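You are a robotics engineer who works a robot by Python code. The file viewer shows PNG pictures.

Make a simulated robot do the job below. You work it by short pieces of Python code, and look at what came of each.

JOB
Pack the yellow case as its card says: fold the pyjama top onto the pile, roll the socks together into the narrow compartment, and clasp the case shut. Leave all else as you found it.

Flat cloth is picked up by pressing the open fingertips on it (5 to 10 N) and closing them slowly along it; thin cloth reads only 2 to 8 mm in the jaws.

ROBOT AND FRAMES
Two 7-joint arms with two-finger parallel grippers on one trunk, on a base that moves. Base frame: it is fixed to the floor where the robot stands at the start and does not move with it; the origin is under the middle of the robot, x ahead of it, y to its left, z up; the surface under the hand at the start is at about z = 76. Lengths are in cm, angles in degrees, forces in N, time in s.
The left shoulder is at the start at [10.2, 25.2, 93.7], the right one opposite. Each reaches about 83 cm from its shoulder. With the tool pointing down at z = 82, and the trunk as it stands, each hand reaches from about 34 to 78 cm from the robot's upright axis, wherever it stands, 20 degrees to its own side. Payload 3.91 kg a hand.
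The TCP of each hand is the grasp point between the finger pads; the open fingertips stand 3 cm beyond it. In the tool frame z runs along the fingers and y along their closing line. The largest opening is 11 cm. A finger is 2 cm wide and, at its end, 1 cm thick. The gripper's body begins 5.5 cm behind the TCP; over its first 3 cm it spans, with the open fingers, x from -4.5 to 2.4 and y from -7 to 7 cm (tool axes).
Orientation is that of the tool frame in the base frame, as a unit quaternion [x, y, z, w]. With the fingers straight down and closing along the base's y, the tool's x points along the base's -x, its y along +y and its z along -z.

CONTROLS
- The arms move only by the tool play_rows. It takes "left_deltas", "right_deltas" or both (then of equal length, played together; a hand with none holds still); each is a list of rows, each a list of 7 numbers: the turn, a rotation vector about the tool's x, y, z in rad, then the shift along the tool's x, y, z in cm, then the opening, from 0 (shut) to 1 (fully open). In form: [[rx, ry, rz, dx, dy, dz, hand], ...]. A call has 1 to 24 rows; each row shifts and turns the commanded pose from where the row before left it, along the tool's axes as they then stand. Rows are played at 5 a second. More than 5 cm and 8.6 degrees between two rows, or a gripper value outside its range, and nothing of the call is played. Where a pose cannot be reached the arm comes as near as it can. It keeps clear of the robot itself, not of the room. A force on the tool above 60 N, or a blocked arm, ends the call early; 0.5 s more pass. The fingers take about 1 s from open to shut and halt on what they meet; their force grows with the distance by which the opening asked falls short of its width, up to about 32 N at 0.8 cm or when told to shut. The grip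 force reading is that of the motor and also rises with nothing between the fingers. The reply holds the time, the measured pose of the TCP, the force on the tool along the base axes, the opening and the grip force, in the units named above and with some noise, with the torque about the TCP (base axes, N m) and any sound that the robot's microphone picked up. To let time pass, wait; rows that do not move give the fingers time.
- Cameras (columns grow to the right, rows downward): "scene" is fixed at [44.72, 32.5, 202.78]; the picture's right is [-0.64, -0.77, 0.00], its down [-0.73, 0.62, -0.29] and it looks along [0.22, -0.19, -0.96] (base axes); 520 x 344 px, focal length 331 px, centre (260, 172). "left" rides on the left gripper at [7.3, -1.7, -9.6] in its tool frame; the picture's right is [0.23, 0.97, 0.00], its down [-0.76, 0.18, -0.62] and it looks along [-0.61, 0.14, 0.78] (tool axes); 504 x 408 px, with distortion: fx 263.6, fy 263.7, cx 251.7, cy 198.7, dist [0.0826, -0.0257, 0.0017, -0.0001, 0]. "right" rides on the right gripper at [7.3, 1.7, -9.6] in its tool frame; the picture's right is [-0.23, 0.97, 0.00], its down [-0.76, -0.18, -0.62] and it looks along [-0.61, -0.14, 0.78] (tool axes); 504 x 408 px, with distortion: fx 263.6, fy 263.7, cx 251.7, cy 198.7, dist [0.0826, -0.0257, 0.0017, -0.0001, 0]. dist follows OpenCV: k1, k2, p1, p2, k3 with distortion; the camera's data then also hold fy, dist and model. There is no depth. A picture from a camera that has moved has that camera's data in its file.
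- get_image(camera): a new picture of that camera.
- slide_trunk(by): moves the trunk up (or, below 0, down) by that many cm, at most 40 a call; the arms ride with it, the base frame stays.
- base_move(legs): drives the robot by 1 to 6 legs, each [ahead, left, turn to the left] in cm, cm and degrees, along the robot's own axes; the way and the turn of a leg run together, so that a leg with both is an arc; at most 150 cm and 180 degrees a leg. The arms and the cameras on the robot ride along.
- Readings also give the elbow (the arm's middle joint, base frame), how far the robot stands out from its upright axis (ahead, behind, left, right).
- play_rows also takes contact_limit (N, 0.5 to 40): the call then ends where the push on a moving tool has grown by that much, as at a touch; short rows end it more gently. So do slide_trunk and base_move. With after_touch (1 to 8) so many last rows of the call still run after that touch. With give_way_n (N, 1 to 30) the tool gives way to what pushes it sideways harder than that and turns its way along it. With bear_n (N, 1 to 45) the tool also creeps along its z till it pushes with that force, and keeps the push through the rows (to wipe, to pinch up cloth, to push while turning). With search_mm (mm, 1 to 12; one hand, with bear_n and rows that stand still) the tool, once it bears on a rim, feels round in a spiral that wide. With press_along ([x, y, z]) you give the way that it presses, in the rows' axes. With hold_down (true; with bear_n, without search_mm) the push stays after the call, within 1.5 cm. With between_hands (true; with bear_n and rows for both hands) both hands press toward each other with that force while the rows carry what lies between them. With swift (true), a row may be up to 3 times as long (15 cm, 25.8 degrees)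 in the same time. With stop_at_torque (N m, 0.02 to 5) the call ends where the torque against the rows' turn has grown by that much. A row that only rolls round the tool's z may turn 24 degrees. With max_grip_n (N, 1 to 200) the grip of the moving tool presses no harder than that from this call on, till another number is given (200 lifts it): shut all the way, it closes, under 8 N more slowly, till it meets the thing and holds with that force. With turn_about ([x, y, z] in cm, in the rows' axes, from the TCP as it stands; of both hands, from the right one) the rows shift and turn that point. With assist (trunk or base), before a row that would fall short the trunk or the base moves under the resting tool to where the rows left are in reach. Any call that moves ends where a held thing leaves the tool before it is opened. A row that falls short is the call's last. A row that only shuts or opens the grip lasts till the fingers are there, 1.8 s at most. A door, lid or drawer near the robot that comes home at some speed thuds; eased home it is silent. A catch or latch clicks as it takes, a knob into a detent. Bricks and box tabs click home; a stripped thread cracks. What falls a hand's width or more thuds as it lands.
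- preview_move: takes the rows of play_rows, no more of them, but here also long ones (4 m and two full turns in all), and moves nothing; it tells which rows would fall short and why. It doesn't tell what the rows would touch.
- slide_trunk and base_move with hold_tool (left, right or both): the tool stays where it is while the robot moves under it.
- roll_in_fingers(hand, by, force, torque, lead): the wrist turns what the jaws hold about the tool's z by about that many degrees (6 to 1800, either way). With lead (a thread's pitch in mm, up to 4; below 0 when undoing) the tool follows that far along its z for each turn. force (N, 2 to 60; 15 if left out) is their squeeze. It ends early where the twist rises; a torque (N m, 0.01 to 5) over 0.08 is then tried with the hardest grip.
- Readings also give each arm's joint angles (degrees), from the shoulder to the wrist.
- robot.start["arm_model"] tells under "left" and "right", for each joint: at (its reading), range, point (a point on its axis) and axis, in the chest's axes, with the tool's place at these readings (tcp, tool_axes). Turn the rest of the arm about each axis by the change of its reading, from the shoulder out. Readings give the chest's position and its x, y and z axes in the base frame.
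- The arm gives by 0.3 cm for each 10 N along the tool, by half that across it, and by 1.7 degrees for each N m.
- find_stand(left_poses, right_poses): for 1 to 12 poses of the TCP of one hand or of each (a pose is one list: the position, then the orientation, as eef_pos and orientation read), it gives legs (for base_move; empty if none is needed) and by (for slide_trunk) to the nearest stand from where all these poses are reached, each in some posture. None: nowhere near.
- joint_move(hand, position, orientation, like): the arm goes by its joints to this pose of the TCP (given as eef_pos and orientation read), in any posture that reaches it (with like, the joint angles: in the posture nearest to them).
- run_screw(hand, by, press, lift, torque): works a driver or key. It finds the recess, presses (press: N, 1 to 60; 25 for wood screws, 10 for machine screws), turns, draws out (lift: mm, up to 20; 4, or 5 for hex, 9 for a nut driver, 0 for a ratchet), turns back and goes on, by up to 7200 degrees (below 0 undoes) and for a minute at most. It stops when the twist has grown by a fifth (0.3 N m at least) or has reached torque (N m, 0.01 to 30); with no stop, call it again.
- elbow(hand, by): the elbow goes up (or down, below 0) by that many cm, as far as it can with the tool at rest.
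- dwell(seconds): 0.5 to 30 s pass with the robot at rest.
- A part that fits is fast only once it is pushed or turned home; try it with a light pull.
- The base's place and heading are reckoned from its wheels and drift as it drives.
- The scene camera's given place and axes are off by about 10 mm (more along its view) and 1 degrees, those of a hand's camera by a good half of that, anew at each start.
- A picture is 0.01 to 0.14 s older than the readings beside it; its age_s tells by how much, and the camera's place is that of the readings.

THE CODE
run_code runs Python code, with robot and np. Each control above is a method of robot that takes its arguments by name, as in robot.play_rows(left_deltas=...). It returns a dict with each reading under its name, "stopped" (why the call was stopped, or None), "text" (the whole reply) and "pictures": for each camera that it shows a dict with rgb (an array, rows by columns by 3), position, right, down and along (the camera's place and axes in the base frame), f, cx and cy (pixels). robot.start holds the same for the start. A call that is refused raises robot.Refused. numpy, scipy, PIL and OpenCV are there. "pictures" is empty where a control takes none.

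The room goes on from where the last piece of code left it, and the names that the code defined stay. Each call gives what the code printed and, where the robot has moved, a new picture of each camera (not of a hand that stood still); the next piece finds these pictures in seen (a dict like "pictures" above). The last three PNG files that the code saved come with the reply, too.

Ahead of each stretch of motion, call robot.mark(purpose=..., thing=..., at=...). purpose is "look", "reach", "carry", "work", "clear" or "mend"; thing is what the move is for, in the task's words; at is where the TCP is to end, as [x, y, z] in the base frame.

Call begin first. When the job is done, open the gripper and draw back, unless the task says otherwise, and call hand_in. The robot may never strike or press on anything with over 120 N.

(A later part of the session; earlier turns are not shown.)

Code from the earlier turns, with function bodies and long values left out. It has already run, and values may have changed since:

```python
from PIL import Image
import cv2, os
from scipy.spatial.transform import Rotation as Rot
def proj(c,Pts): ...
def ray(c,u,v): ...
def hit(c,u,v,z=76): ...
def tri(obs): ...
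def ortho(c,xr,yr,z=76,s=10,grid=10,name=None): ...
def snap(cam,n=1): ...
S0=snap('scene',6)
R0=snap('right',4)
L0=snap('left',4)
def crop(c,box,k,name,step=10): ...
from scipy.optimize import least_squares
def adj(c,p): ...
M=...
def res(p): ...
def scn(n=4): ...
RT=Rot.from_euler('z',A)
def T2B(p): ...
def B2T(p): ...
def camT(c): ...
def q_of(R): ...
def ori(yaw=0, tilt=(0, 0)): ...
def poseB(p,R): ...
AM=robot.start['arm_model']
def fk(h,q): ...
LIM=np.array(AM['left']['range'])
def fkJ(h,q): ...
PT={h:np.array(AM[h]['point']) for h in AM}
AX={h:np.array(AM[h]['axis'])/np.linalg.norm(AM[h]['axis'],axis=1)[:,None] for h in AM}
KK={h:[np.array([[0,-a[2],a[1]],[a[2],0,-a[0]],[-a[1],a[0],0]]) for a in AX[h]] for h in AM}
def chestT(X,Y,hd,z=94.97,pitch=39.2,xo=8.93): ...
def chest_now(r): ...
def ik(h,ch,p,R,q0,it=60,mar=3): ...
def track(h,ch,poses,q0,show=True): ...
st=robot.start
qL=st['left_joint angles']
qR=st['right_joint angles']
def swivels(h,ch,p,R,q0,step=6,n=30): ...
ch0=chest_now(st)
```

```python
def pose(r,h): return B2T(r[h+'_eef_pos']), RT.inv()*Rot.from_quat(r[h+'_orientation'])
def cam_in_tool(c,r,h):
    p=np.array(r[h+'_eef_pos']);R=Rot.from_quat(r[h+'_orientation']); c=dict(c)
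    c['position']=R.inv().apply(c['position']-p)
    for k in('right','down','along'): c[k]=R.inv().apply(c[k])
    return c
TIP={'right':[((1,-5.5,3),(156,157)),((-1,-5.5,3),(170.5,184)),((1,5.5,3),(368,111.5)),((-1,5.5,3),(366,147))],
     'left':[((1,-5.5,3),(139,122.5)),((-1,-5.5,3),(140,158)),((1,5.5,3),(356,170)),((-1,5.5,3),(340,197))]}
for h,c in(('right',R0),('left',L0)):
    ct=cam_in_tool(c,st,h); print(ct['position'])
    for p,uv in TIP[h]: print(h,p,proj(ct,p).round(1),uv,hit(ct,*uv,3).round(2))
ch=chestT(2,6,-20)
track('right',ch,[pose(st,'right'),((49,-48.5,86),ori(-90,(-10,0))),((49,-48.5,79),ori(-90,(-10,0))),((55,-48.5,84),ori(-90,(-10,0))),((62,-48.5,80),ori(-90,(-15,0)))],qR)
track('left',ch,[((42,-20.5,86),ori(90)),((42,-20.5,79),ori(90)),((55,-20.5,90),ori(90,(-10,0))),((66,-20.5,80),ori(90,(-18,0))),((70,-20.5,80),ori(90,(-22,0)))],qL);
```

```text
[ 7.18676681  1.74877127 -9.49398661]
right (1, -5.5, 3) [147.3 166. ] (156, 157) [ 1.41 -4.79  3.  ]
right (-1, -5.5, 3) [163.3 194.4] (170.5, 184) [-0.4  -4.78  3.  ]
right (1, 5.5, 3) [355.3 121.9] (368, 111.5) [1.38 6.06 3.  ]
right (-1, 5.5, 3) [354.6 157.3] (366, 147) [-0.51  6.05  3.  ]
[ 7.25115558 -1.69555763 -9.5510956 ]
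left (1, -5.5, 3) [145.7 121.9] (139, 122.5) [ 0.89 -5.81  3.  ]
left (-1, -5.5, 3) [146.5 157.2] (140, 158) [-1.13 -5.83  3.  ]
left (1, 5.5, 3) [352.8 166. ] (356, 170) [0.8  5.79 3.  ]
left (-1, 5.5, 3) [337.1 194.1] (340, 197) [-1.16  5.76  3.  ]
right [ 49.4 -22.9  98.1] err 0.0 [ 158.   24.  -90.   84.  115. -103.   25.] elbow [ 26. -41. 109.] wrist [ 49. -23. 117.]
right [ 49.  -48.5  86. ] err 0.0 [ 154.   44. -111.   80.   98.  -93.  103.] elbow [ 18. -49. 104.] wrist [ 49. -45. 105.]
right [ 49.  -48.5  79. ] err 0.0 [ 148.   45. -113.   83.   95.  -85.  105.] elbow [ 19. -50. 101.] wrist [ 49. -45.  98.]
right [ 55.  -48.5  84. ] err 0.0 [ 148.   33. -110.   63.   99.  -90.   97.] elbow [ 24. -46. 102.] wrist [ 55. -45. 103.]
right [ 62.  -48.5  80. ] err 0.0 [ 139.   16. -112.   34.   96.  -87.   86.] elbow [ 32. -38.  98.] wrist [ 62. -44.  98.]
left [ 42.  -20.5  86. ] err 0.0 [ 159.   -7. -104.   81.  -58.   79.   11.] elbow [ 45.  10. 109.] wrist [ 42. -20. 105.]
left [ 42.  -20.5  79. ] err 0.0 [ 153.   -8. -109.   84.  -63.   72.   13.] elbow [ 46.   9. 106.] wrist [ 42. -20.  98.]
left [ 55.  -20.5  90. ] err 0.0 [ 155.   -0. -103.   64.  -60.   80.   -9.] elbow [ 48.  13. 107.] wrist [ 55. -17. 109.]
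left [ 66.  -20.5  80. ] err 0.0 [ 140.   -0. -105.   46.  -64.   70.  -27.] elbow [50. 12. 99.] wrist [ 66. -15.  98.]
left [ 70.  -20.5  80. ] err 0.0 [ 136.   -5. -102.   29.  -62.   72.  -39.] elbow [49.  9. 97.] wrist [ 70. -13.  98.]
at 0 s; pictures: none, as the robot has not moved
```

```python
NOM={h:cam_in_tool(c,st,h) for h,c in(('right',R0),('left',L0))}
for h,sg in(('right',1),('left',-1)): NOM[h]['position']=np.array([7.25,1.7*sg,-9.55])
def handcam(h,r,rgb=None,off=None):
    c=adj(NOM[h],HC[h] if off is None else off); p,R=pose(r,h)
    c['position']=p+R.apply(c['position'])
    for k in('right','down','along'): c[k]=R.apply(c[k])
    if rgb is not None: c['rgb']=rgb
    return c
SCR={'right':[(53,303),(138,290),(370,258),(490,243)],'left':[(12,285),(142,298),(391,330),(483,343)]}
def res2(p):
    s=camT(adj(S0,p[:6])); off={'right':p[6:12],'left':p[12:18]}; o=[]
    sh={'right':p[25:28],'left':p[28:31]}
    for c,a,b,z in M:
        h='right' if c is R0 else 'left'; cc=handcam(h,st,off=off[h]); cc['position']=cc['position']+sh[h]
        o+=list((hit(cc,*a,z+p[18])-hit(s,*b,z+p[18]))[:2]/0.2)
    for h in off:
        ct=adj(NOM[h],off[h])
        for P3,uv in TIP[h]: o+=list((proj(ct,np.array(P3)*[p[23],1,1]+[0,0,p[24]])-uv)/1.0)
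        for y,uv in zip((-p[22],-p[21],p[21],p[22]),SCR[h]): o+=list((proj(ct,[p[19],y,p[20]])-uv)/1.5)
        o+=list(off[h][:3]/.4)+list(off[h][3:]/np.radians(.45))
    o+=list(p[:3]/np.array([.8,.8,1.2]))+list(p[3:6]/np.radians(.8)); o+=[p[18]/.5,(p[19]-2.4)/.3,(p[23]-1)/.1,p[24]/.15]+list(p[25:31]/.25)
    return np.array(o)
x0=np.zeros(31); x0[19:24]=[2.4,-5.8,2.5,5.5,1]
f2=least_squares(res2,x0); print(np.round(f2.x,3), np.round(f2.fun,1))
SC=f2.x[:6].copy(); HC={'right':f2.x[6:12].copy(),'left':f2.x[12:18].copy()}
def scn(n=4): return camT(adj(snap('scene',n),SC))
S0t=camT(adj(S0,SC))
for nm,uv in dict(sl_far_top=(342.3,79.5),sl_far_bot=(368.3,83.3),arm_far=(368.3,92.3),hem_far=(422.5,72.5),col_far=(340.5,130.3),col_near=(351.3,152.8),sl_near_top=(400.3,189.8),sl_near_bot=(414,168.8),arm_near=(406,161.5),tFR=(419,32),tr=(461,101.5),tFL=(170.5,309)).items(): print(nm,hit(S0t,*uv,76.3).round(1))
```

```text
[-5.160e-01  5.220e-01  5.280e-01  5.000e-03  1.800e-02  9.000e-03
 -3.950e-01 -5.850e-01 -1.290e-01  0.000e+00 -3.000e-03 -4.000e-03
 -2.580e-01  1.710e-01  5.450e-01  4.000e-03  3.000e-03  0.000e+00
  1.030e-01  2.343e+00 -6.354e+00  2.425e+00  4.423e+00  9.470e-01
 -4.100e-02  7.300e-02  8.300e-02 -7.400e-02 -1.000e-02 -1.160e-01
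  2.500e-02] [-0.2  0.2 -0.5 -0.6  0.2  0.4  0.4 -0.2 -0.1 -0.1  0.1 -0.7 -0.1  0.7
  0.6  0.3 -0.6  0.  -0.1 -0.1  0.1  0.8  0.   0.1 -0.  -0.4 -0.   0.4
  0.  -0.  -0.2 -0.4  0.  -0.  -1.  -1.5 -0.3  0.  -0.4 -0.5 -0.   0.5
  0.4  0.  -0.2 -0.8  0.1 -0.1 -0.2 -0.   0.2 -0.2  0.5 -0.  -0.6  0.4
 -0.6  0.4  1.4  0.5  0.4  0.  -0.6  0.7  0.4  0.3  1.3  0.7  0.2 -0.2
 -0.5 -0.3  0.3  0.3 -0.3 -0.  -0.5  0.1]
sl_far_top [ 90.6 -18.3  76.3]
sl_far_bot [ 84.8 -27.9  76.3]
arm_far [ 80.9 -25.9  76.3]
hem_far [ 80.8 -52.4  76.3]
col_far [69.5 -7.2 76.3]
col_near [59.  -7.  76.3]
sl_near_top [ 38.  -18.1  76.3]
sl_near_bot [ 43.5 -27.4  76.3]
arm_near [ 47.4 -25.9  76.3]
tFR [ 99.7 -61.4  76.3]
tr [ 62.4 -60.7  76.3]
tFL [30.1 79.  76.3]
at 0 s; pictures: none, as the robot has not moved
```

```python
last=st
def stand(r=None):
    r=r or last; x,y,h=r['robot x, y, heading']; p=B2T([x,y,0]); return p[0],p[1],h+17.5
def arc_leg(X,Y,hd):
    x,y,h=stand(); th=np.radians(hd-h); d=Rot.from_euler('z',-np.radians(h)-th/2).apply([X-x,Y-y,0])
    s=np.sinc(th/2/np.pi); return [float(d[0]/s),float(d[1]/s),float(hd-h)]
def rep(r,hs=('left','right')):
    global last
    last={**last,**{k:v for k,v in r.items() if k!='pictures'}}
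    print('t',r.get('clock'),'stopped',r['stopped'],'stand',np.round(stand(),1),'chest z',last['chest position'][2])
    for h in hs:
        p,R=pose(last,h)
        print(' ',h,p.round(2),'z',R.apply([0,0,1]).round(2),'y',R.apply([0,1,0]).round(2),'F',B2T(last[h+'_contact_force']).round(1),'w',last[h+'_width'],'g',last[h+'_gripper_force'],'elb',B2T(last[h+'_elbow']).round(0),'q',np.round(last[h+'_joint angles']).astype(int).tolist())
    for l in r['text'].split('\n'):
        k=l.split(':')[0]
        if not(k.startswith(('left_','right_','chest','robot x','trunk t','stands','clock'))): print('  >',l)
def mark(purpose,thing,at): robot.mark(purpose=purpose,thing=thing,at=[float(v) for v in T2B(at)])
mark('reach','pyjama top',(42,-20.5,79))
leg=arc_leg(2,6,-20); print(leg)
r=robot.base_move(legs=[leg],hold_tool='right'); rep(r); print(r['stands out'],r['chest position'],r['chest axes'])
```

```text
[2.129520571947855, 6.259580429087605, -37.2]
t 0.5 stopped None stand [-0.2 -0.1 17.2] chest z 94.97
  left [ 38.44  19.97 100.76] z [ 0. -0. -1.] y [-0.31  0.95 -0.  ] F [0. 0. 0.] w 11.01 g 0.0 elb [ 25.  46. 110.] q [158, 24, -78, 102, -58, 106, -95]
  right [ 49.36 -22.92  98.13] z [ 0.01 -0.   -1.  ] y [-0.3   0.95 -0.01] F [-0.1  0.1  0.2] w 11.01 g 0.1 elb [ 37. -47. 102.] q [168, 71, -91, 115, 118, -116, 50]
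  > cut short: leg 1
[48.0, 32.0, 43.0, 62.0] [8.67, 0.0, 94.97] [[0.7754, 0.0, -0.6315], [0.0, 1.0, 0.0], [0.6315, 0.0, 0.7754]]
at 0 s; pictures: scene
```

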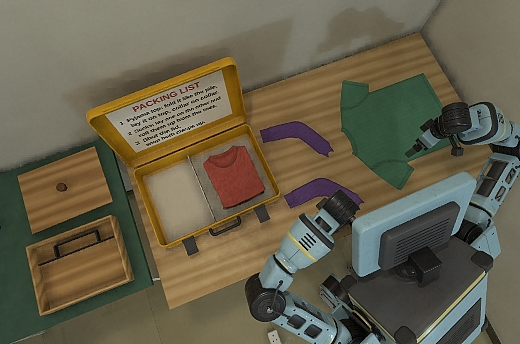

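```python
print([l for l in r['text'].split('\n') if 'cut' in l or 'short' in l], {k:v for k,v in r.items() if 'cut' in k})
from scipy.spatial.transform import Slerp
from scipy.interpolate import PchipInterpolator
def path(h,wps,start=None):
    # wps: list of (p,R,open_cm); returns function of s in [0,1] (knots evenly spaced unless 4th item given)
    p0,R0_=start[:2] if start else pose(last,h); w0=start[2] if start else OP[h]
    Ps=[np.asarray(p0,float)];Rs=[R0_];W=[w0];ts=[0]
    for i,w in enumerate(wps):
        Ps.append(np.asarray(w[0],float) if w[0] is not None else Ps[-1]);Rs.append(w[1] if w[1] is not None else Rs[-1]);W.append(w[2] if len(w)>2 and w[2] is not None else W[-1])
        ts.append(w[3] if len(w)>3 else (i+1)/len(wps))
    fp=PchipInterpolator(ts,np.array(Ps)); sl=Slerp(ts,Rot.concatenate(Rs))
    return lambda s:(fp(s),sl(min(max(s,0),1)),float(np.interp(s,ts,W)))
def to_rows(poses):
    rows=[]
    for (p,R,_),(p2,R2,w) in zip(poses[:-1],poses[1:]):
        rows.append([float(v) for v in np.r_[(R.inv()*R2).as_rotvec(),R.inv().apply(p2-p),np.clip(w/11,0,1)]])
    return rows
def sample(fs,vmax=3.5,amax=7.5,n=None):
    ss=np.linspace(0,1,201); c=np.zeros(200)
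    for f_ in fs.values():
        ps=[f_(s) for s in ss]
        d=np.array([max(np.linalg.norm(b[0]-a[0])/vmax,np.degrees((a[1].inv()*b[1]).magnitude())/amax,abs(b[2]-a[2])/2.2) for a,b in zip(ps[:-1],ps[1:])])
        c=np.maximum(c,d)
    C=np.r_[0,np.cumsum(c+1e-6)]; n=max(n or 1,int(np.ceil(C[-1]-1e-3)))
    sk=np.interp(np.linspace(0,C[-1],n+1),C,ss)
    return {h:[f_(s) for s in sk] for h,f_ in fs.items()}
OP={'left':11,'right':11}
def sim(ps,every=3):
    for h in ps:
        o=track(h,chest_now(last),[(p,R) for p,R,w in ps[h]],last[h+'_joint angles'],False)
        print(h,len(ps[h])-1,'rows; max err %.2f'%max(e for q,e,_ in o),'min elbow Y %.1f'%min(x[2][3][1] for x in o),'min elbow z %.1f'%min(x[2][3][2] for x in o),'end q',o[-1][0].round(0),'elbow',o[-1][2][3].round(0))
    n=len(next(iter(ps.values())))-1
    print(robot.preview_move(**{h+'_deltas':to_rows(ps[h])[:24] for h in ps})['text'], '(first 24)' if n>24 else '')
def plan(left=None,right=None,**k):
    return sample({h:path(h,w) for h,w in(('left',left),('right',right)) if w},**k)
def play(ps,tail=0,**kw):
    rows={h:to_rows(ps[h]) for h in ps}
    for h in rows: rows[h]+=[[0]*6+[rows[h][-1][6]]]*tail
    n=len(next(iter(rows.values()))); k=int(np.ceil(n/24)); m=int(np.ceil(n/k))
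    for i in range(0,n,m):
        r=robot.play_rows(**{h+'_deltas':rows[h][i:i+m] for h in rows},**kw)
        for h in rows: OP[h]=rows[h][i:i+m][-1][6]*11
        if r['stopped'] or i+m>=n: break
    rep(r,list(ps)); return r
ps=plan(right=[((53,-27,90),ori(-25),8)]); sim(ps)
```

```text
['cut short: leg 1'] {'cut short': 'leg 1'}
right 6 rows; max err 1.26 min elbow Y -49.3 min elbow z 98.4 end q [ 164.   79. -101.  116.  106. -109.   81.] elbow [ 34. -49.  98.]
every row is in reach
at 0 s; pictures: scene
```

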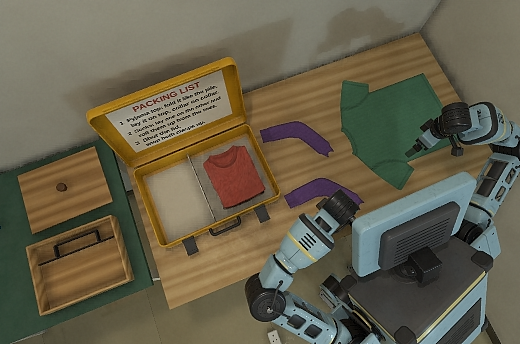

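```python
def carry_back(p,R,S):
    # pose that, ridden with the base from the present stand to stand S, becomes (p,R)
    x,y,h=stand(); Q=Rot.from_euler('z',h-S[2],degrees=True)
    return Q.apply(np.array(p,float)-[S[0],S[1],0])+[x,y,0],Q*R
S1=(2,6,-20)
pr,Rr=carry_back((50,-46,89),ori(-90,(-8,0)),S1); pl,Rl=carry_back((42,-18,90),ori(90),S1)
print(pr,pl)
ps=plan(left=[(pl,Rl,5)],right=[(pr,Rr,5)]); sim(ps)
mark('reach','pyjama top',(50,-46,89))
r=play(ps); print(r['stands out'])
```

```text
[ 69.43063775 -12.49605607  89.        ] [46.12962319  4.96998872 90.        ]
left 15 rows; max err 0.03 min elbow Y 31.2 min elbow z 109.7 end q [ 163.   -3. -102.   84.  -54.   82.   10.] elbow [ 30.  31. 112.]
right 15 rows; max err 1.03 min elbow Y -46.8 min elbow z 102.1 end q [ 154.   42. -105.   78.  100.  -97.  104.] elbow [ 47. -33. 104.]
every row is in reach 
t 3.9 stopped None stand [-0.2 -0.1 17.2] chest z 94.99
  left [46.15  4.96 89.93] z [-0.  0. -1.] y [-0.79 -0.61 -0.  ] F [-0.1  0.6  0.9] w 4.99 g 0.1 elb [ 32.  32. 108.] q [156, -2, -94, 84, -63, 89, 14]
  right [ 69.42 -12.55  88.99] z [ 0.08 -0.11 -0.99] y [0.8  0.61 0.  ] F [-0.  -0.6  0.3] w 4.99 g 0.0 elb [ 48. -33. 102.] q [147, 43, -94, 78, 94, -102, 105]
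  > left joints allow a turn about the tool's z of: [190.0, -160.0]
  > right joints allow a turn about the tool's z of: [70.0, -270.0]
[68.0, 32.0, 31.0, 53.0]
at 4 s; pictures: scene, right, left
```

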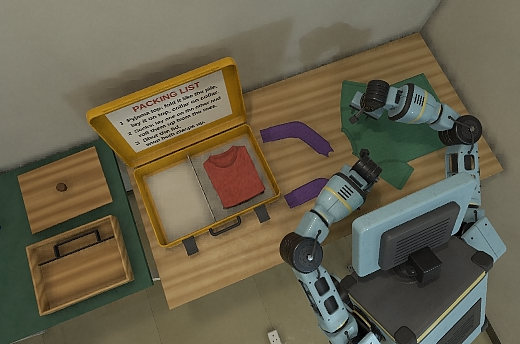

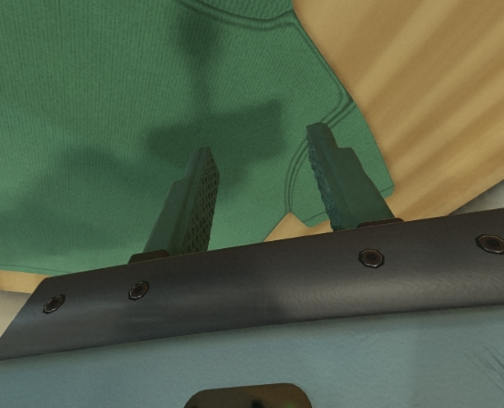

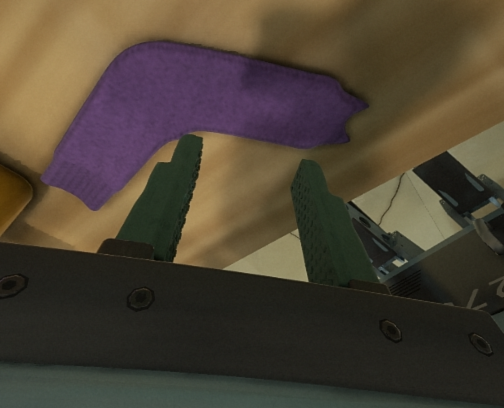

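```python
def hcam(h,n=3): return handcam(h,last,snap(h,n)['rgb'])
L1=hcam('left');R1=hcam('right');S1t=scn()
crop(L1,(300,120,504,340),6,'a.png')
crop(S1t,(250,220,400,344),8,'b.png')
a=ortho(L1,(25,65),(-15,35),76.4,16,5);b=ortho(R1,(50,100),(-50,0),76.3,16,5)
im=Image.new('RGB',(1600,800));im.paste(a,(0,0));im.paste(b,(800,0));im.save('c.png')
print([hit(L1,*uv,0.5).round(1) for uv in[(404,175),(392,200),(380,225),(295,233)]])
```

```text
[array([-40.5,  -9.6,   0.5]), array([-51. ,  -0.3,   0.5]), array([-63.1,  10.5,   0.5]), array([-41.2,  47.1,   0.5])]
at 4 s; pictures: a.png, b.png, c.png
```

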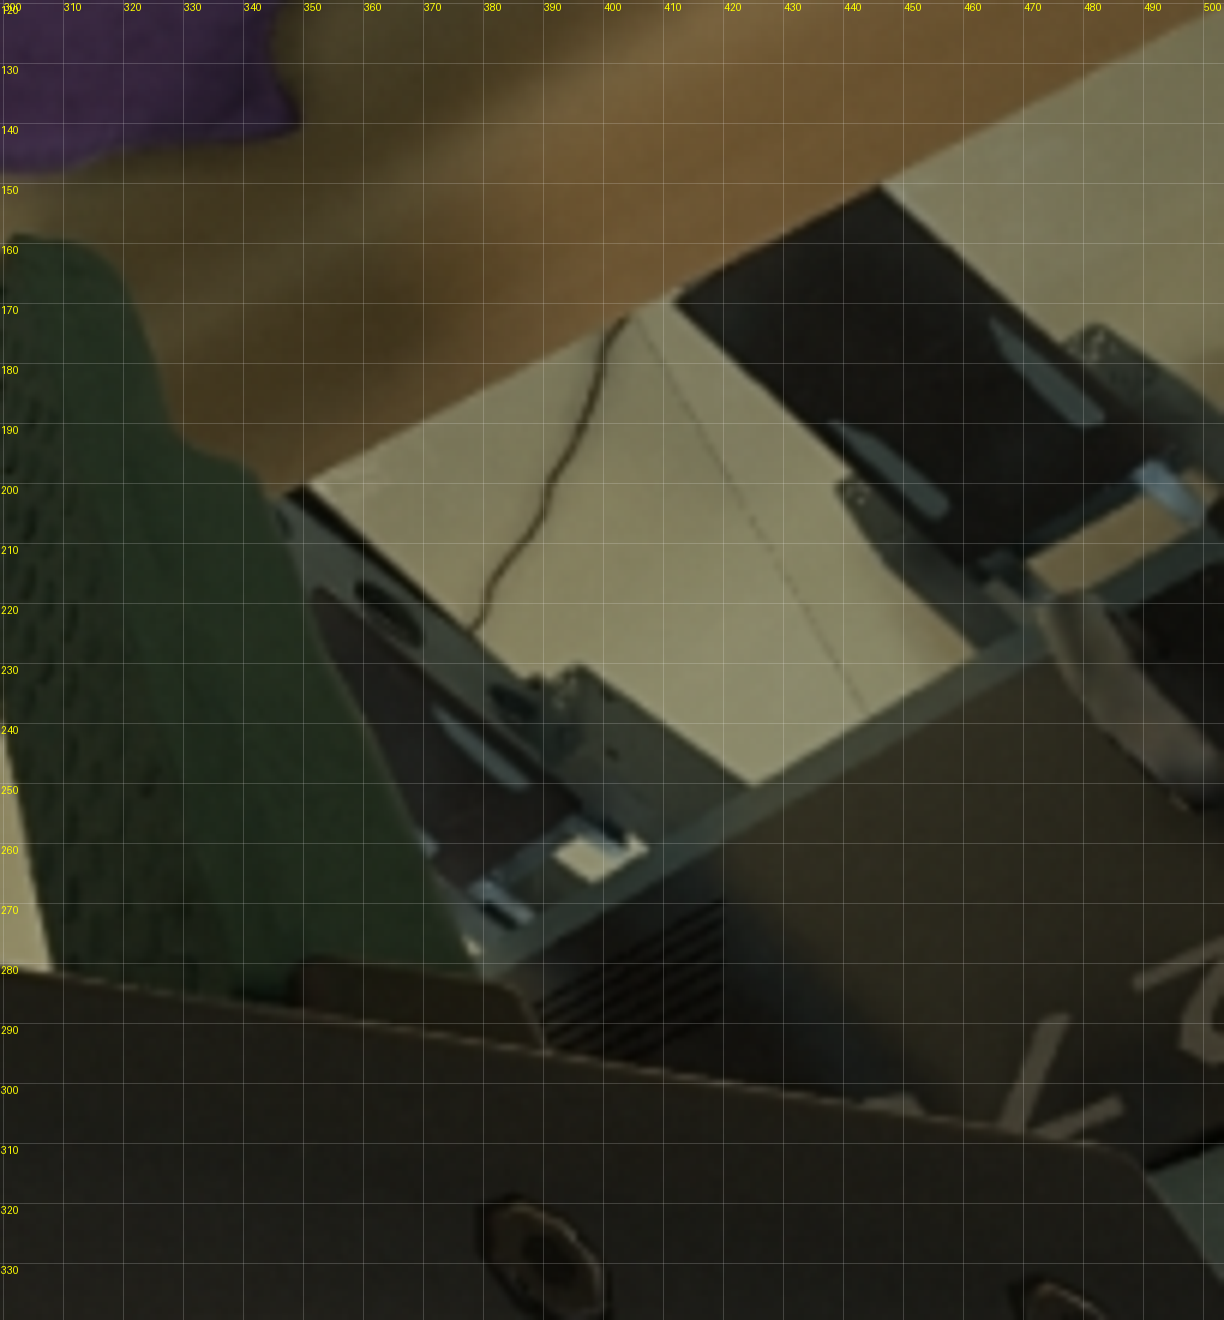

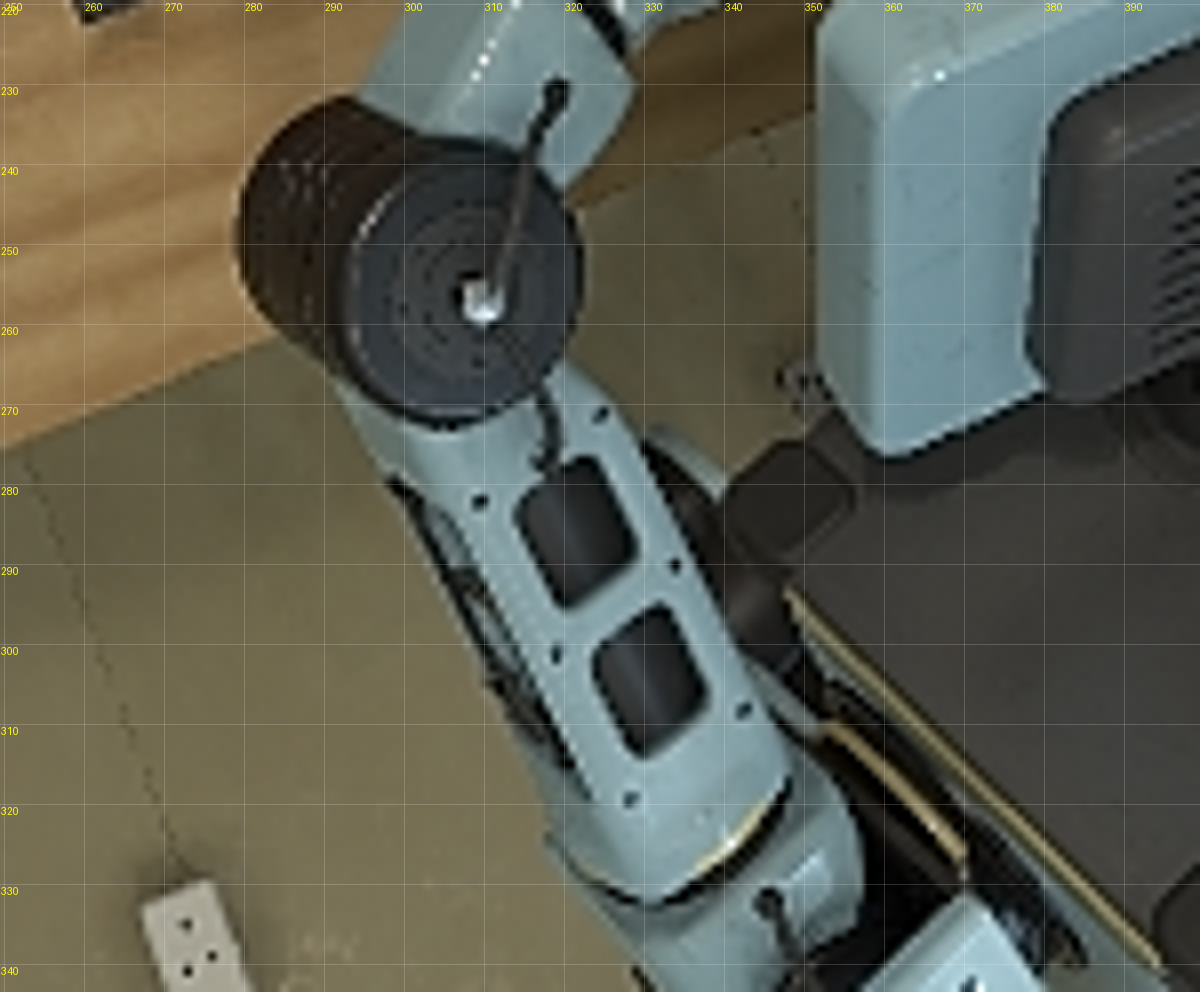

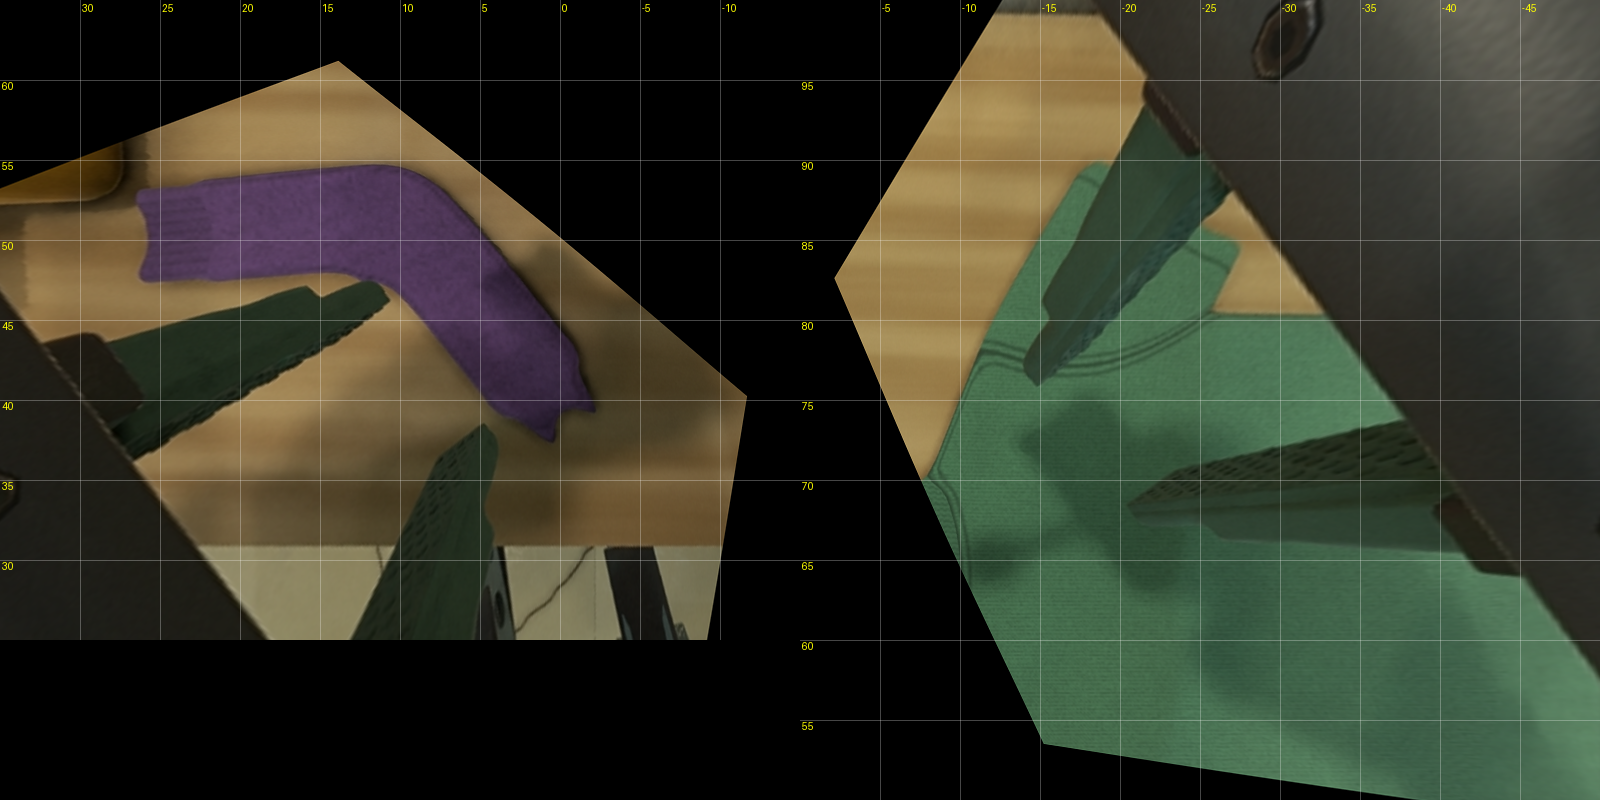

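```python
mark('reach','pyjama top',(50,-46,89))
r=robot.base_move(legs=[arc_leg(*S1)]); rep(r); print(r['stands out'])
L2=hcam('left');R2=hcam('right');S2t=scn()
a=ortho(L2,(28,63),(-40,-5),76.3,22,5);b=ortho(R2,(35,70),(-65,-30),76.3,22,5)
im=Image.new('RGB',(1540,770));im.paste(a,(0,0));im.paste(b,(770,0));im.save('c.png')
```

```text
t 6.2 stopped None stand [  2.5   6.4 -18.6] chest z 94.99
  left [ 42.44 -16.9   89.96] z [-0.  0. -1.] y [-1.   -0.02  0.  ] F [0.1 0.1 0.5] w 4.99 g 0.1 elb [ 47.  14. 108.] q [156, -2, -94, 84, -63, 89, 14]
  right [ 51.01 -44.71  88.98] z [ 0.01 -0.14 -0.99] y [1.   0.03 0.  ] F [-0.4 -0.2 -0.7] w 4.99 g 0.0 elb [ 21. -48. 102.] q [147, 43, -94, 78, 94, -102, 104]
[68.0, 32.0, 31.0, 53.0]
at 6 s; pictures: scene, right, left, c.png
```

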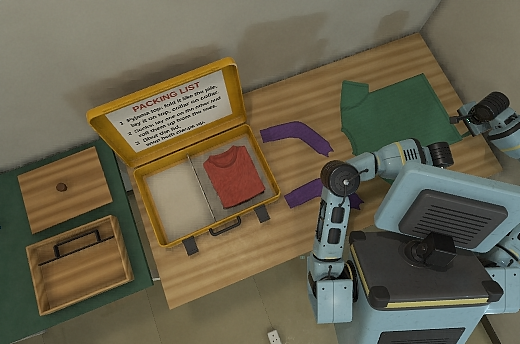

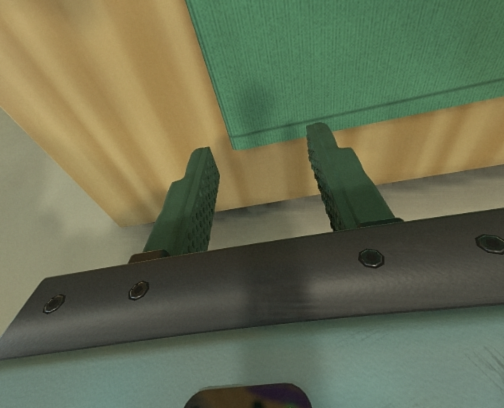

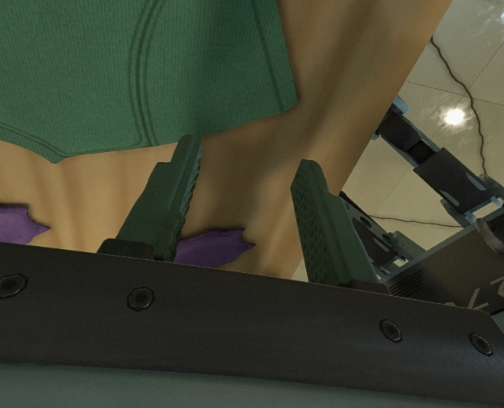

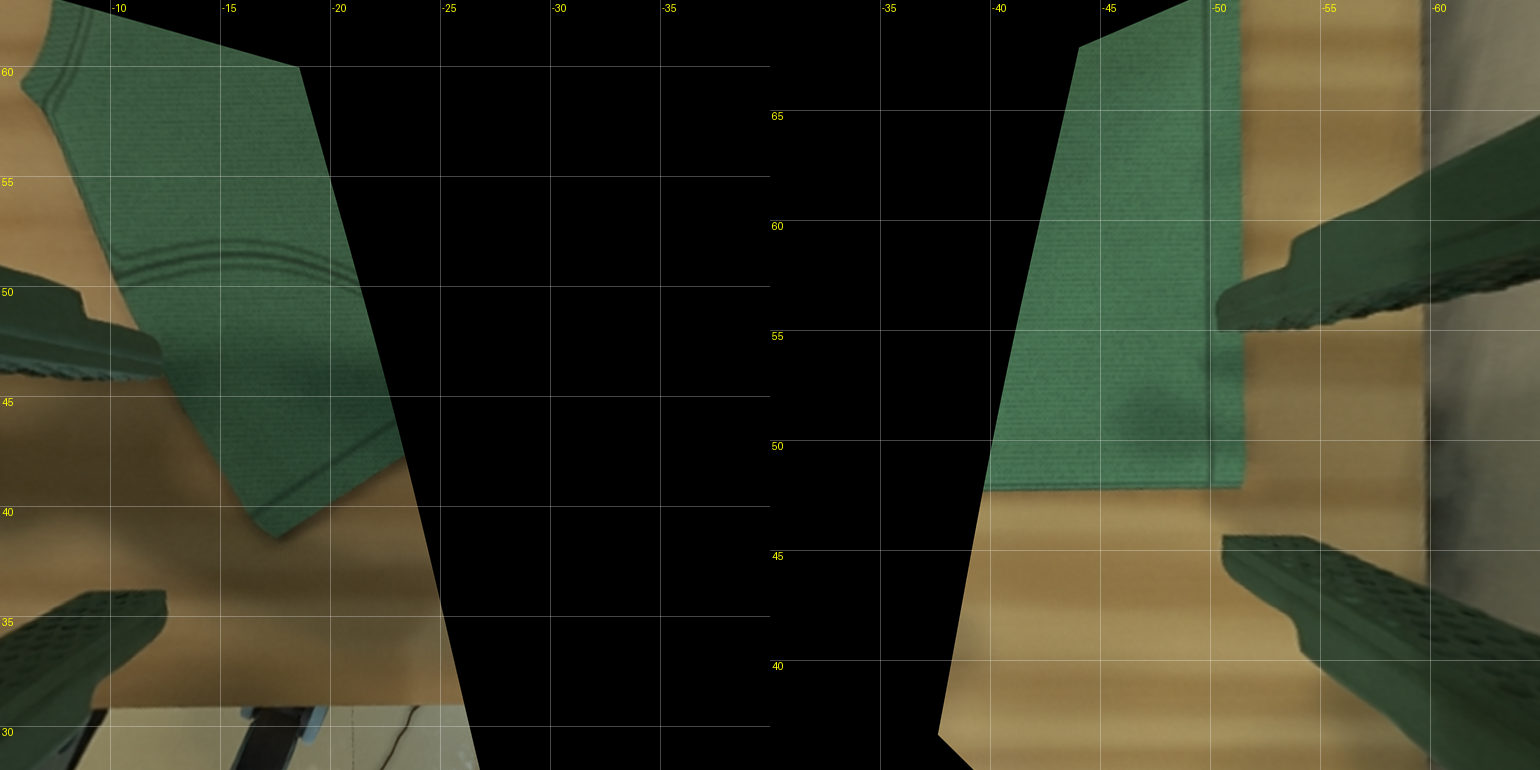

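```python
ps=plan(left=[((43.1,-19.5,82.5),ori(90),4.0,.7),((43.1,-19.5,80),None,4.0,1)],right=[((50.1,-48.2,82.5),ori(-90,(-4,0)),3.6,.7),((50.1,-48.3,80),None,3.6,1)],vmax=2.5); sim(ps)
mark('reach','pyjama top',(43.1,-19.5,79.3))
r=play(ps)
def pinch(shifts,force=7,n=8,pre=3,post=2):
    # shifts: hand -> table-frame shift of the TCP while the fingers close
    rows={}
    for h,s in shifts.items():
        p,R=pose(last,h); d=R.inv().apply(np.array(s,float))/n; w=OP[h]
        rows[h+'_deltas']=[[0]*6+[w/11]]*pre+[[0,0,0,*map(float,d),w*(1-(i+1)/n)/11] for i in range(n)]+[[0]*7]*post
        OP[h]=0
    r=robot.play_rows(**rows,bear_n=force); rep(r,list(shifts)); return r
r=pinch({'left':(1.8,0,0),'right':(1.6,0,0)})
```

```text
left 5 rows; max err 0.05 min elbow Y 10.7 min elbow z 103.2 end q [ 147.   -6. -101.   82.  -70.   80.   14.] elbow [ 48.  11. 103.]
right 5 rows; max err 0.04 min elbow Y -50.3 min elbow z 97.5 end q [139.  48. -96.  79.  92. -93. 102.] elbow [ 19. -50.  97.]
every row is in reach 
t 7.9 stopped None stand [  2.5   6.4 -18.6] chest z 94.96
  left [ 43.11 -19.49  80.02] z [ 0. -0. -1.] y [-1. -0. -0.] F [-0.1  0.1  0.1] w 3.9 g 0.1 elb [ 48.  11. 103.] q [147, -6, -100, 82, -71, 81, 14]
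  right [ 50.09 -48.25  79.99] z [-0.   -0.07 -1.  ] y [ 1.  0. -0.] F [-0.5  0.3 -0.3] w 3.62 g 0.1 elb [ 19. -50.  97.] q [139, 48, -96, 79, 92, -93, 101]
  > left joints allow a turn about the tool's z of: [180.0, -160.0]
  > right joints allow a turn about the tool's z of: [70.0, -270.0]
t 10.7 stopped None stand [  2.5   6.4 -18.6] chest z 94.98
  left [ 44.69 -19.52  79.48] z [ 0. -0. -1.] y [-1. -0. -0.] F [-1.8  0.6  6.6] w 0.45 g 4.1 elb [ 48.  11. 102.] q [145, -6, -101, 80, -72, 81, 11]
  right [ 51.63 -48.28  79.54] z [ 0.   -0.07 -1.  ] y [1. 0. 0.] F [-2.4  0.3  7.1] w 0.45 g 9.8 elb [ 21. -50.  97.] q [138, 46, -96, 74, 92, -93, 100]
  > left joints allow a turn about the tool's z of: [180.0, -170.0]
  > right joints allow a turn about the tool's z of: [70.0, -270.0]
at 11 s; pictures: scene, right, left
```

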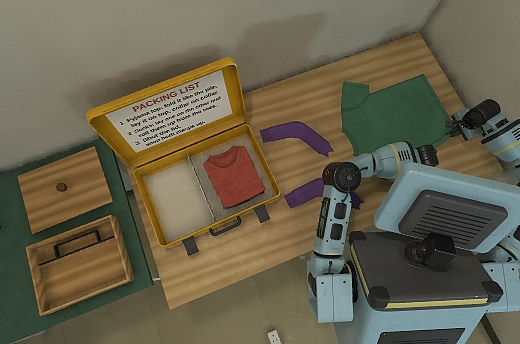

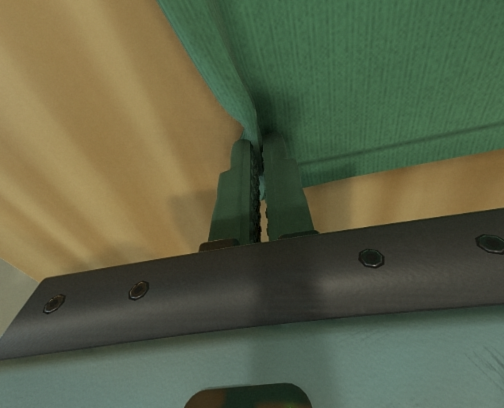

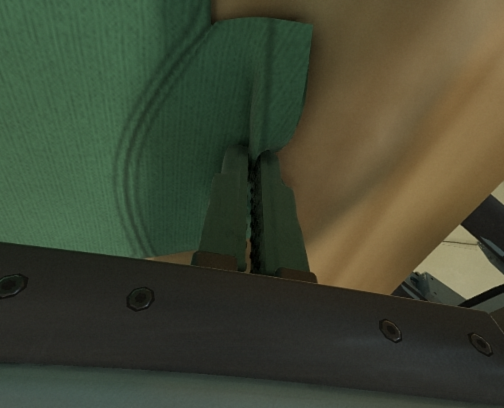

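```python
def arc(p0,p1,hgt,n=8,a0=0,a1=1):
    p0=np.array(p0,float);p1=np.array(p1,float);o=[]
    for s in np.linspace(a0,a1,n+1)[1:]:
        th=np.pi*s; p=p0+(p1-p0)*(1-np.cos(th))/2; p[2]+=hgt*np.sin(th); o.append((p,s))
    return o
pL0=pose(last,'left')[0];pR0=pose(last,'right')[0]
FL=lambda a,b:[(p,ori(90,(-14*s,0)),0) for p,s in arc(pL0,(65.6,-19.5,80.6),8.5,6,a,b)]
FR=lambda a,b:[(p,ori(-90,(-4-4*s,0)),0) for p,s in arc(pR0,(58.9,-48.3,80.6),3.2,6,a,b)]
ps=plan(left=FL(0,1),right=FR(0,1),vmax=1.8); sim(ps)
ps=plan(left=FL(0,.55),right=FR(0,.55),vmax=1.8)
mark('work','pyjama top',(65.6,-19.5,80.6))
r=play(ps)
crop(scn(),(320,50,500,200),7,'a.png',0)
```

```text
left 17 rows; max err 0.04 min elbow Y 10.6 min elbow z 97.8 end q [137.  -5. -97.  40. -73.  79. -28.] elbow [49. 11. 98.]
right 17 rows; max err 0.02 min elbow Y -49.4 min elbow z 97.2 end q [137.  29. -97.  49.  89. -93.  91.] elbow [ 28. -43.  98.]
every row is in reach 
t 13.3 stopped None stand [  2.5   6.4 -18.6] chest z 94.98
  left [ 56.96 -19.42  88.16] z [ 0.   -0.13 -0.99] y [-1.  0. -0.] F [-0.2  0.2  0.4] w 0.45 g 3.3 elb [ 48.  13. 104.] q [147, -3, -95, 58, -71, 87, -11]
  right [ 55.88 -48.37  82.89] z [-0.   -0.11 -0.99] y [ 1.  0. -0.] F [-0.7  0.1 -0.4] w 0.45 g 10.3 elb [ 25. -46.  98.] q [139, 36, -94, 60, 90, -96, 94]
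  > left joints allow a turn about the tool's z of: [160.0, -190.0]
  > right joints allow a turn about the tool's z of: [70.0, -260.0]
at 13 s; pictures: scene, right, left, a.png
```

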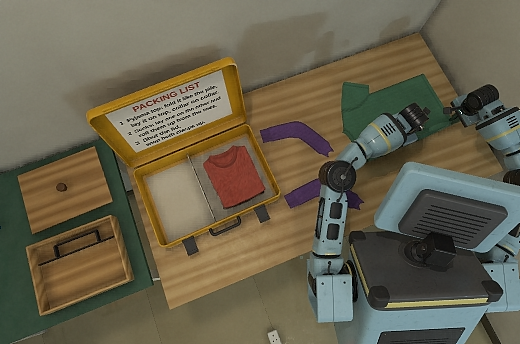

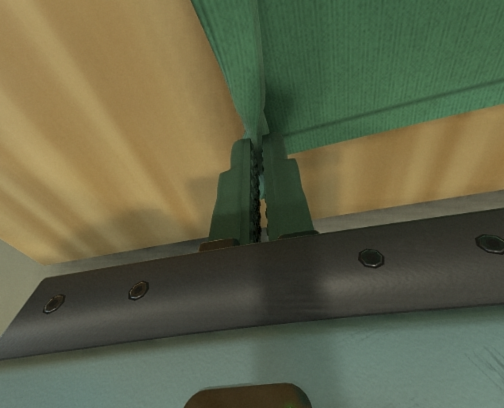

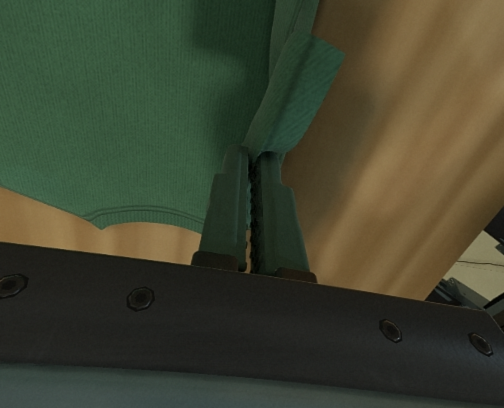

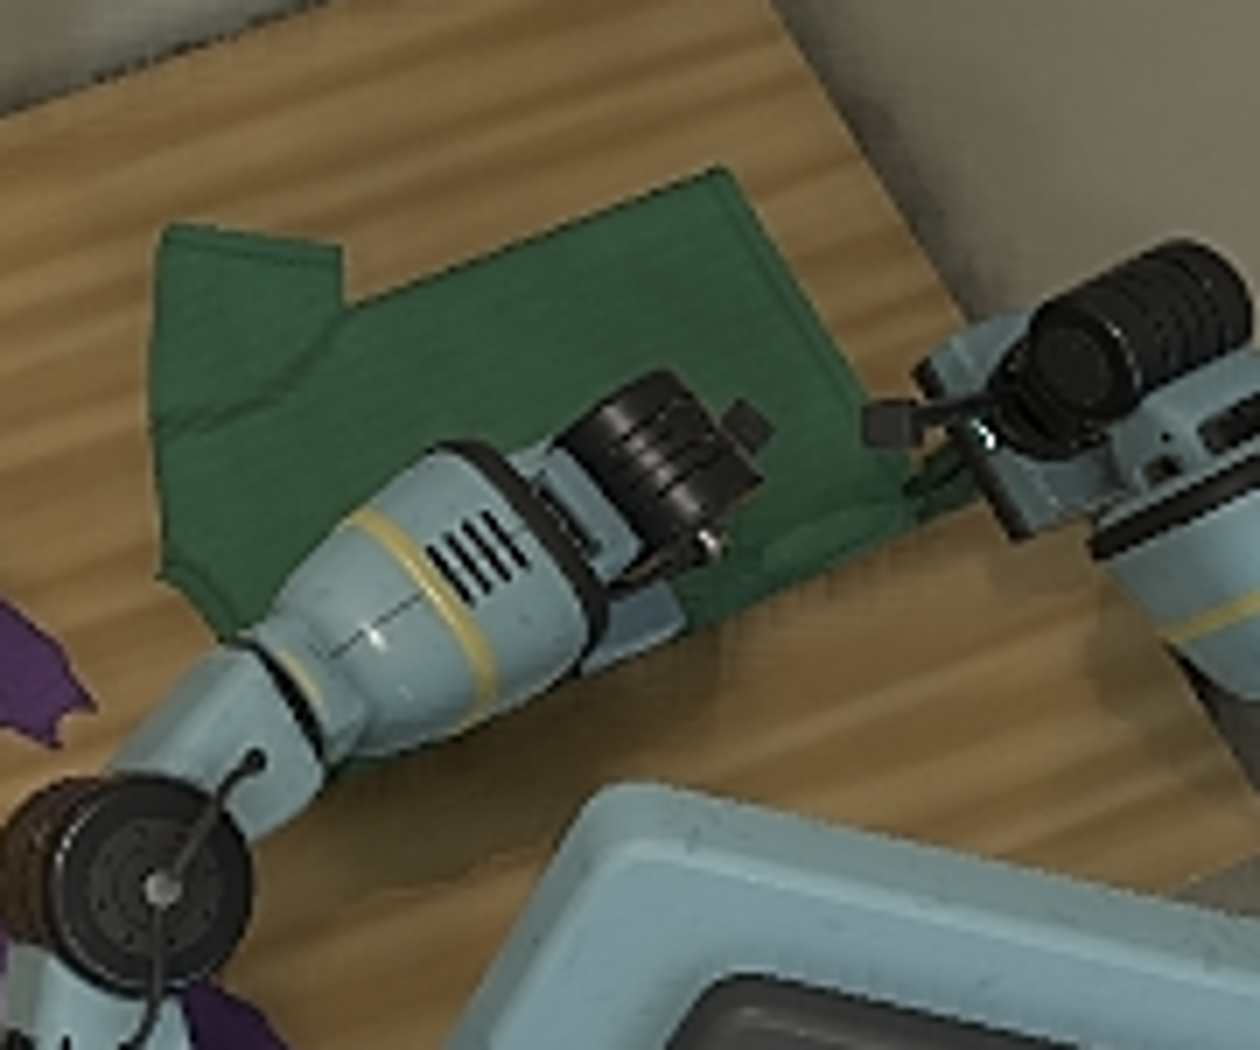

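```python
ps=plan(left=FL(.55,1),right=FR(.55,1),vmax=1.8)
r=play(ps)
def views(hs,box,z=76.5,s=20,name='c.png',grid=5):
    cs=[scn() if h=='scene' else hcam(h) for h in hs]; ims=[ortho(c,box[0],box[1],z,s,grid) for c in cs]
    w,hh=ims[0].size
    if w>hh*1.2:
        im=Image.new('RGB',(w,hh*len(ims))); [im.paste(a,(0,hh*i)) for i,a in enumerate(ims)]
    else:
        im=Image.new('RGB',(w*len(ims),hh)); [im.paste(a,(w*i,0)) for i,a in enumerate(ims)]
    im.save(name); return cs
cs=views(['scene','left','right'],((48,80),(-58,0)),76.8,16)
```

```text
t 15.4 stopped None stand [  2.5   6.4 -18.6] chest z 94.97
  left [ 65.57 -19.62  80.57] z [-0.   -0.24 -0.97] y [-1.    0.01  0.  ] F [ 0.1 -0.1  0.5] w 0.45 g 3.4 elb [49. 11. 98.] q [136, -5, -95, 39, -74, 80, -28]
  right [ 58.91 -48.29  80.6 ] z [ 0.   -0.14 -0.99] y [1. 0. 0.] F [-0.2  0.6  0.5] w 0.45 g 9.6 elb [ 28. -44.  97.] q [136, 30, -95, 50, 87, -93, 92]
  > left joints allow a turn about the tool's z of: [140.0, -200.0]
  > right joints allow a turn about the tool's z of: [80.0, -260.0]
at 15 s; pictures: scene, right, left, c.png
```

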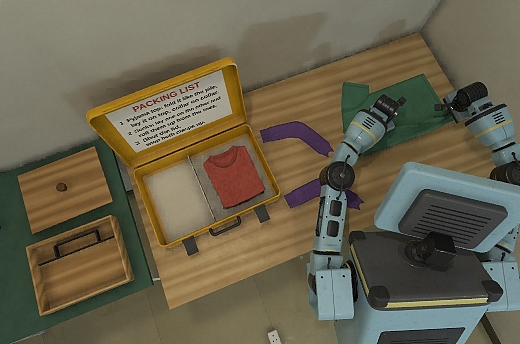

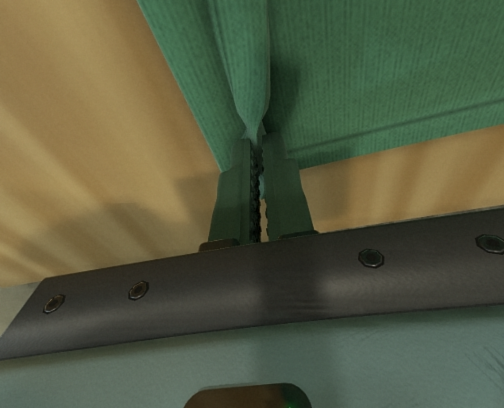

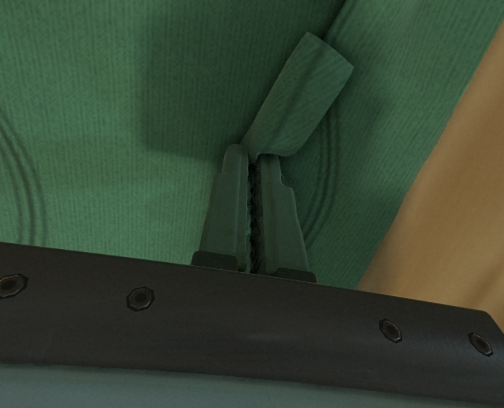

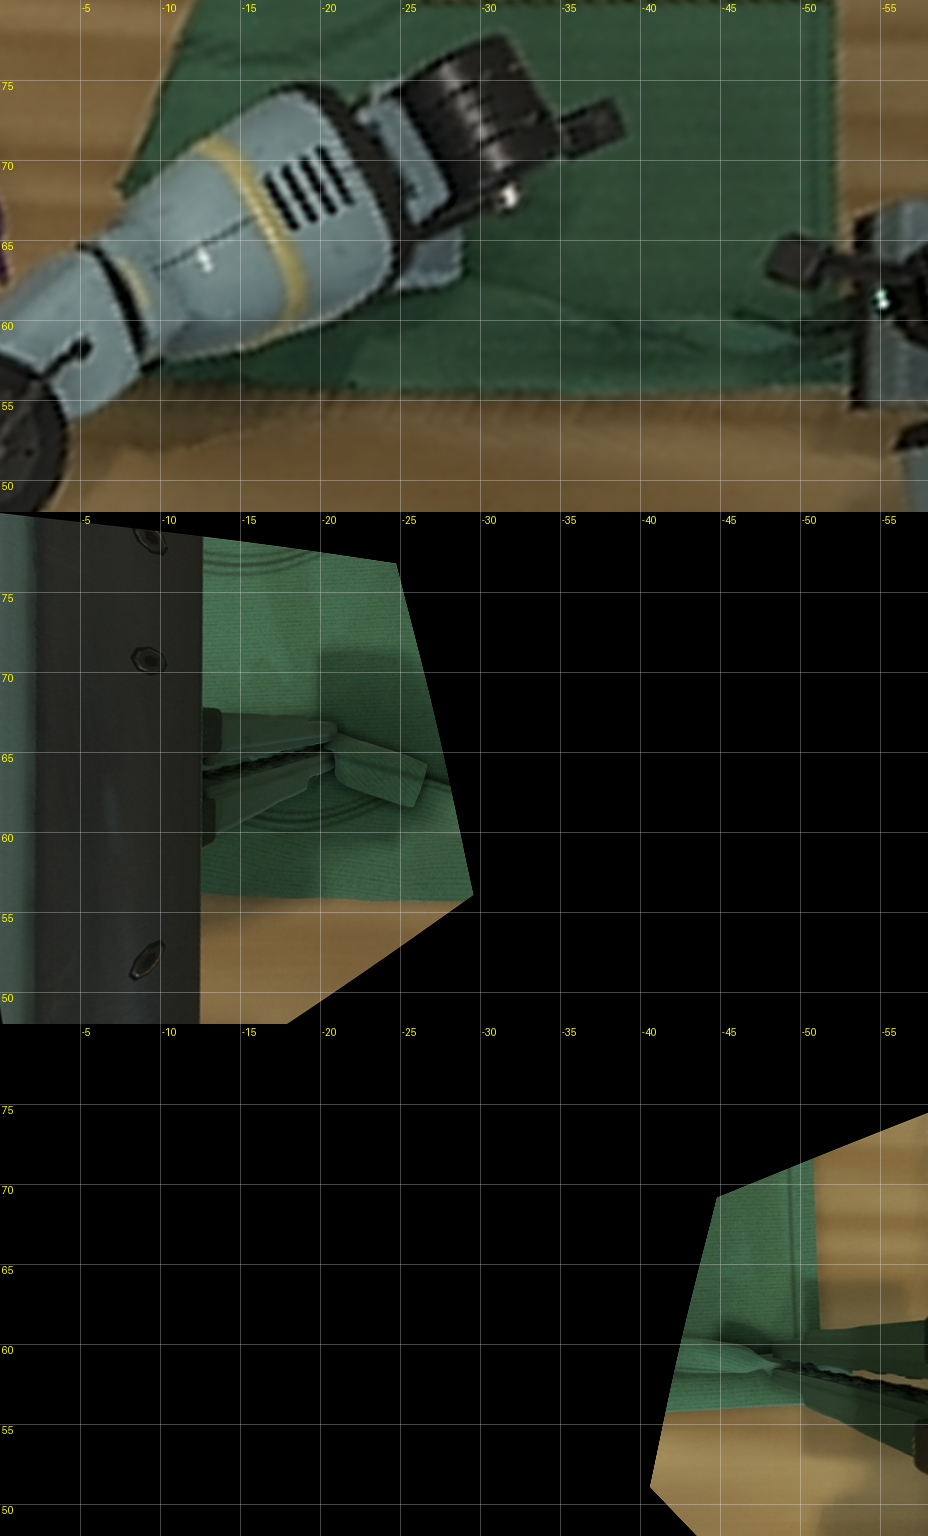

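```python
mark('work','pyjama top',(71,-19.5,80.6))
ps=plan(left=[((67.6,-19.6,80.55),ori(90,(-17,0)),4)],right=[((60.9,-48.3,80.45),ori(-90,(-10,0)),4)],n=3); sim(ps)
r=play(ps,tail=1)
```

```text
left 3 rows; max err 0.03 min elbow Y 10.3 min elbow z 97.0 end q [135.  -6. -94.  33. -74.  78. -33.] elbow [49. 10. 97.]
right 3 rows; max err 0.04 min elbow Y -43.7 min elbow z 97.2 end q [136.  24. -95.  41.  86. -93.  88.] elbow [ 30. -41.  97.]
every row is in reach 
t 16.6 stopped None stand [  2.5   6.4 -18.6] chest z 94.97
  left [ 67.65 -19.51  80.53] z [-0.   -0.29 -0.96] y [-1.   -0.    0.01] F [-0.   0.1  0.4] w 4.06 g 0.1 elb [49. 10. 97.] q [135, -6, -94, 33, -73, 78, -33]
  right [ 60.8  -48.27  80.47] z [-0.   -0.17 -0.99] y [ 1. -0. -0.] F [-0.4  0.3  0. ] w 4.03 g 0.1 elb [ 30. -41.  97.] q [136, 24, -95, 41, 86, -93, 88]
  > left joints allow a turn about the tool's z of: [140.0, -210.0]
  > right joints allow a turn about the tool's z of: [80.0, -260.0]
at 17 s; pictures: scene, right, left
```

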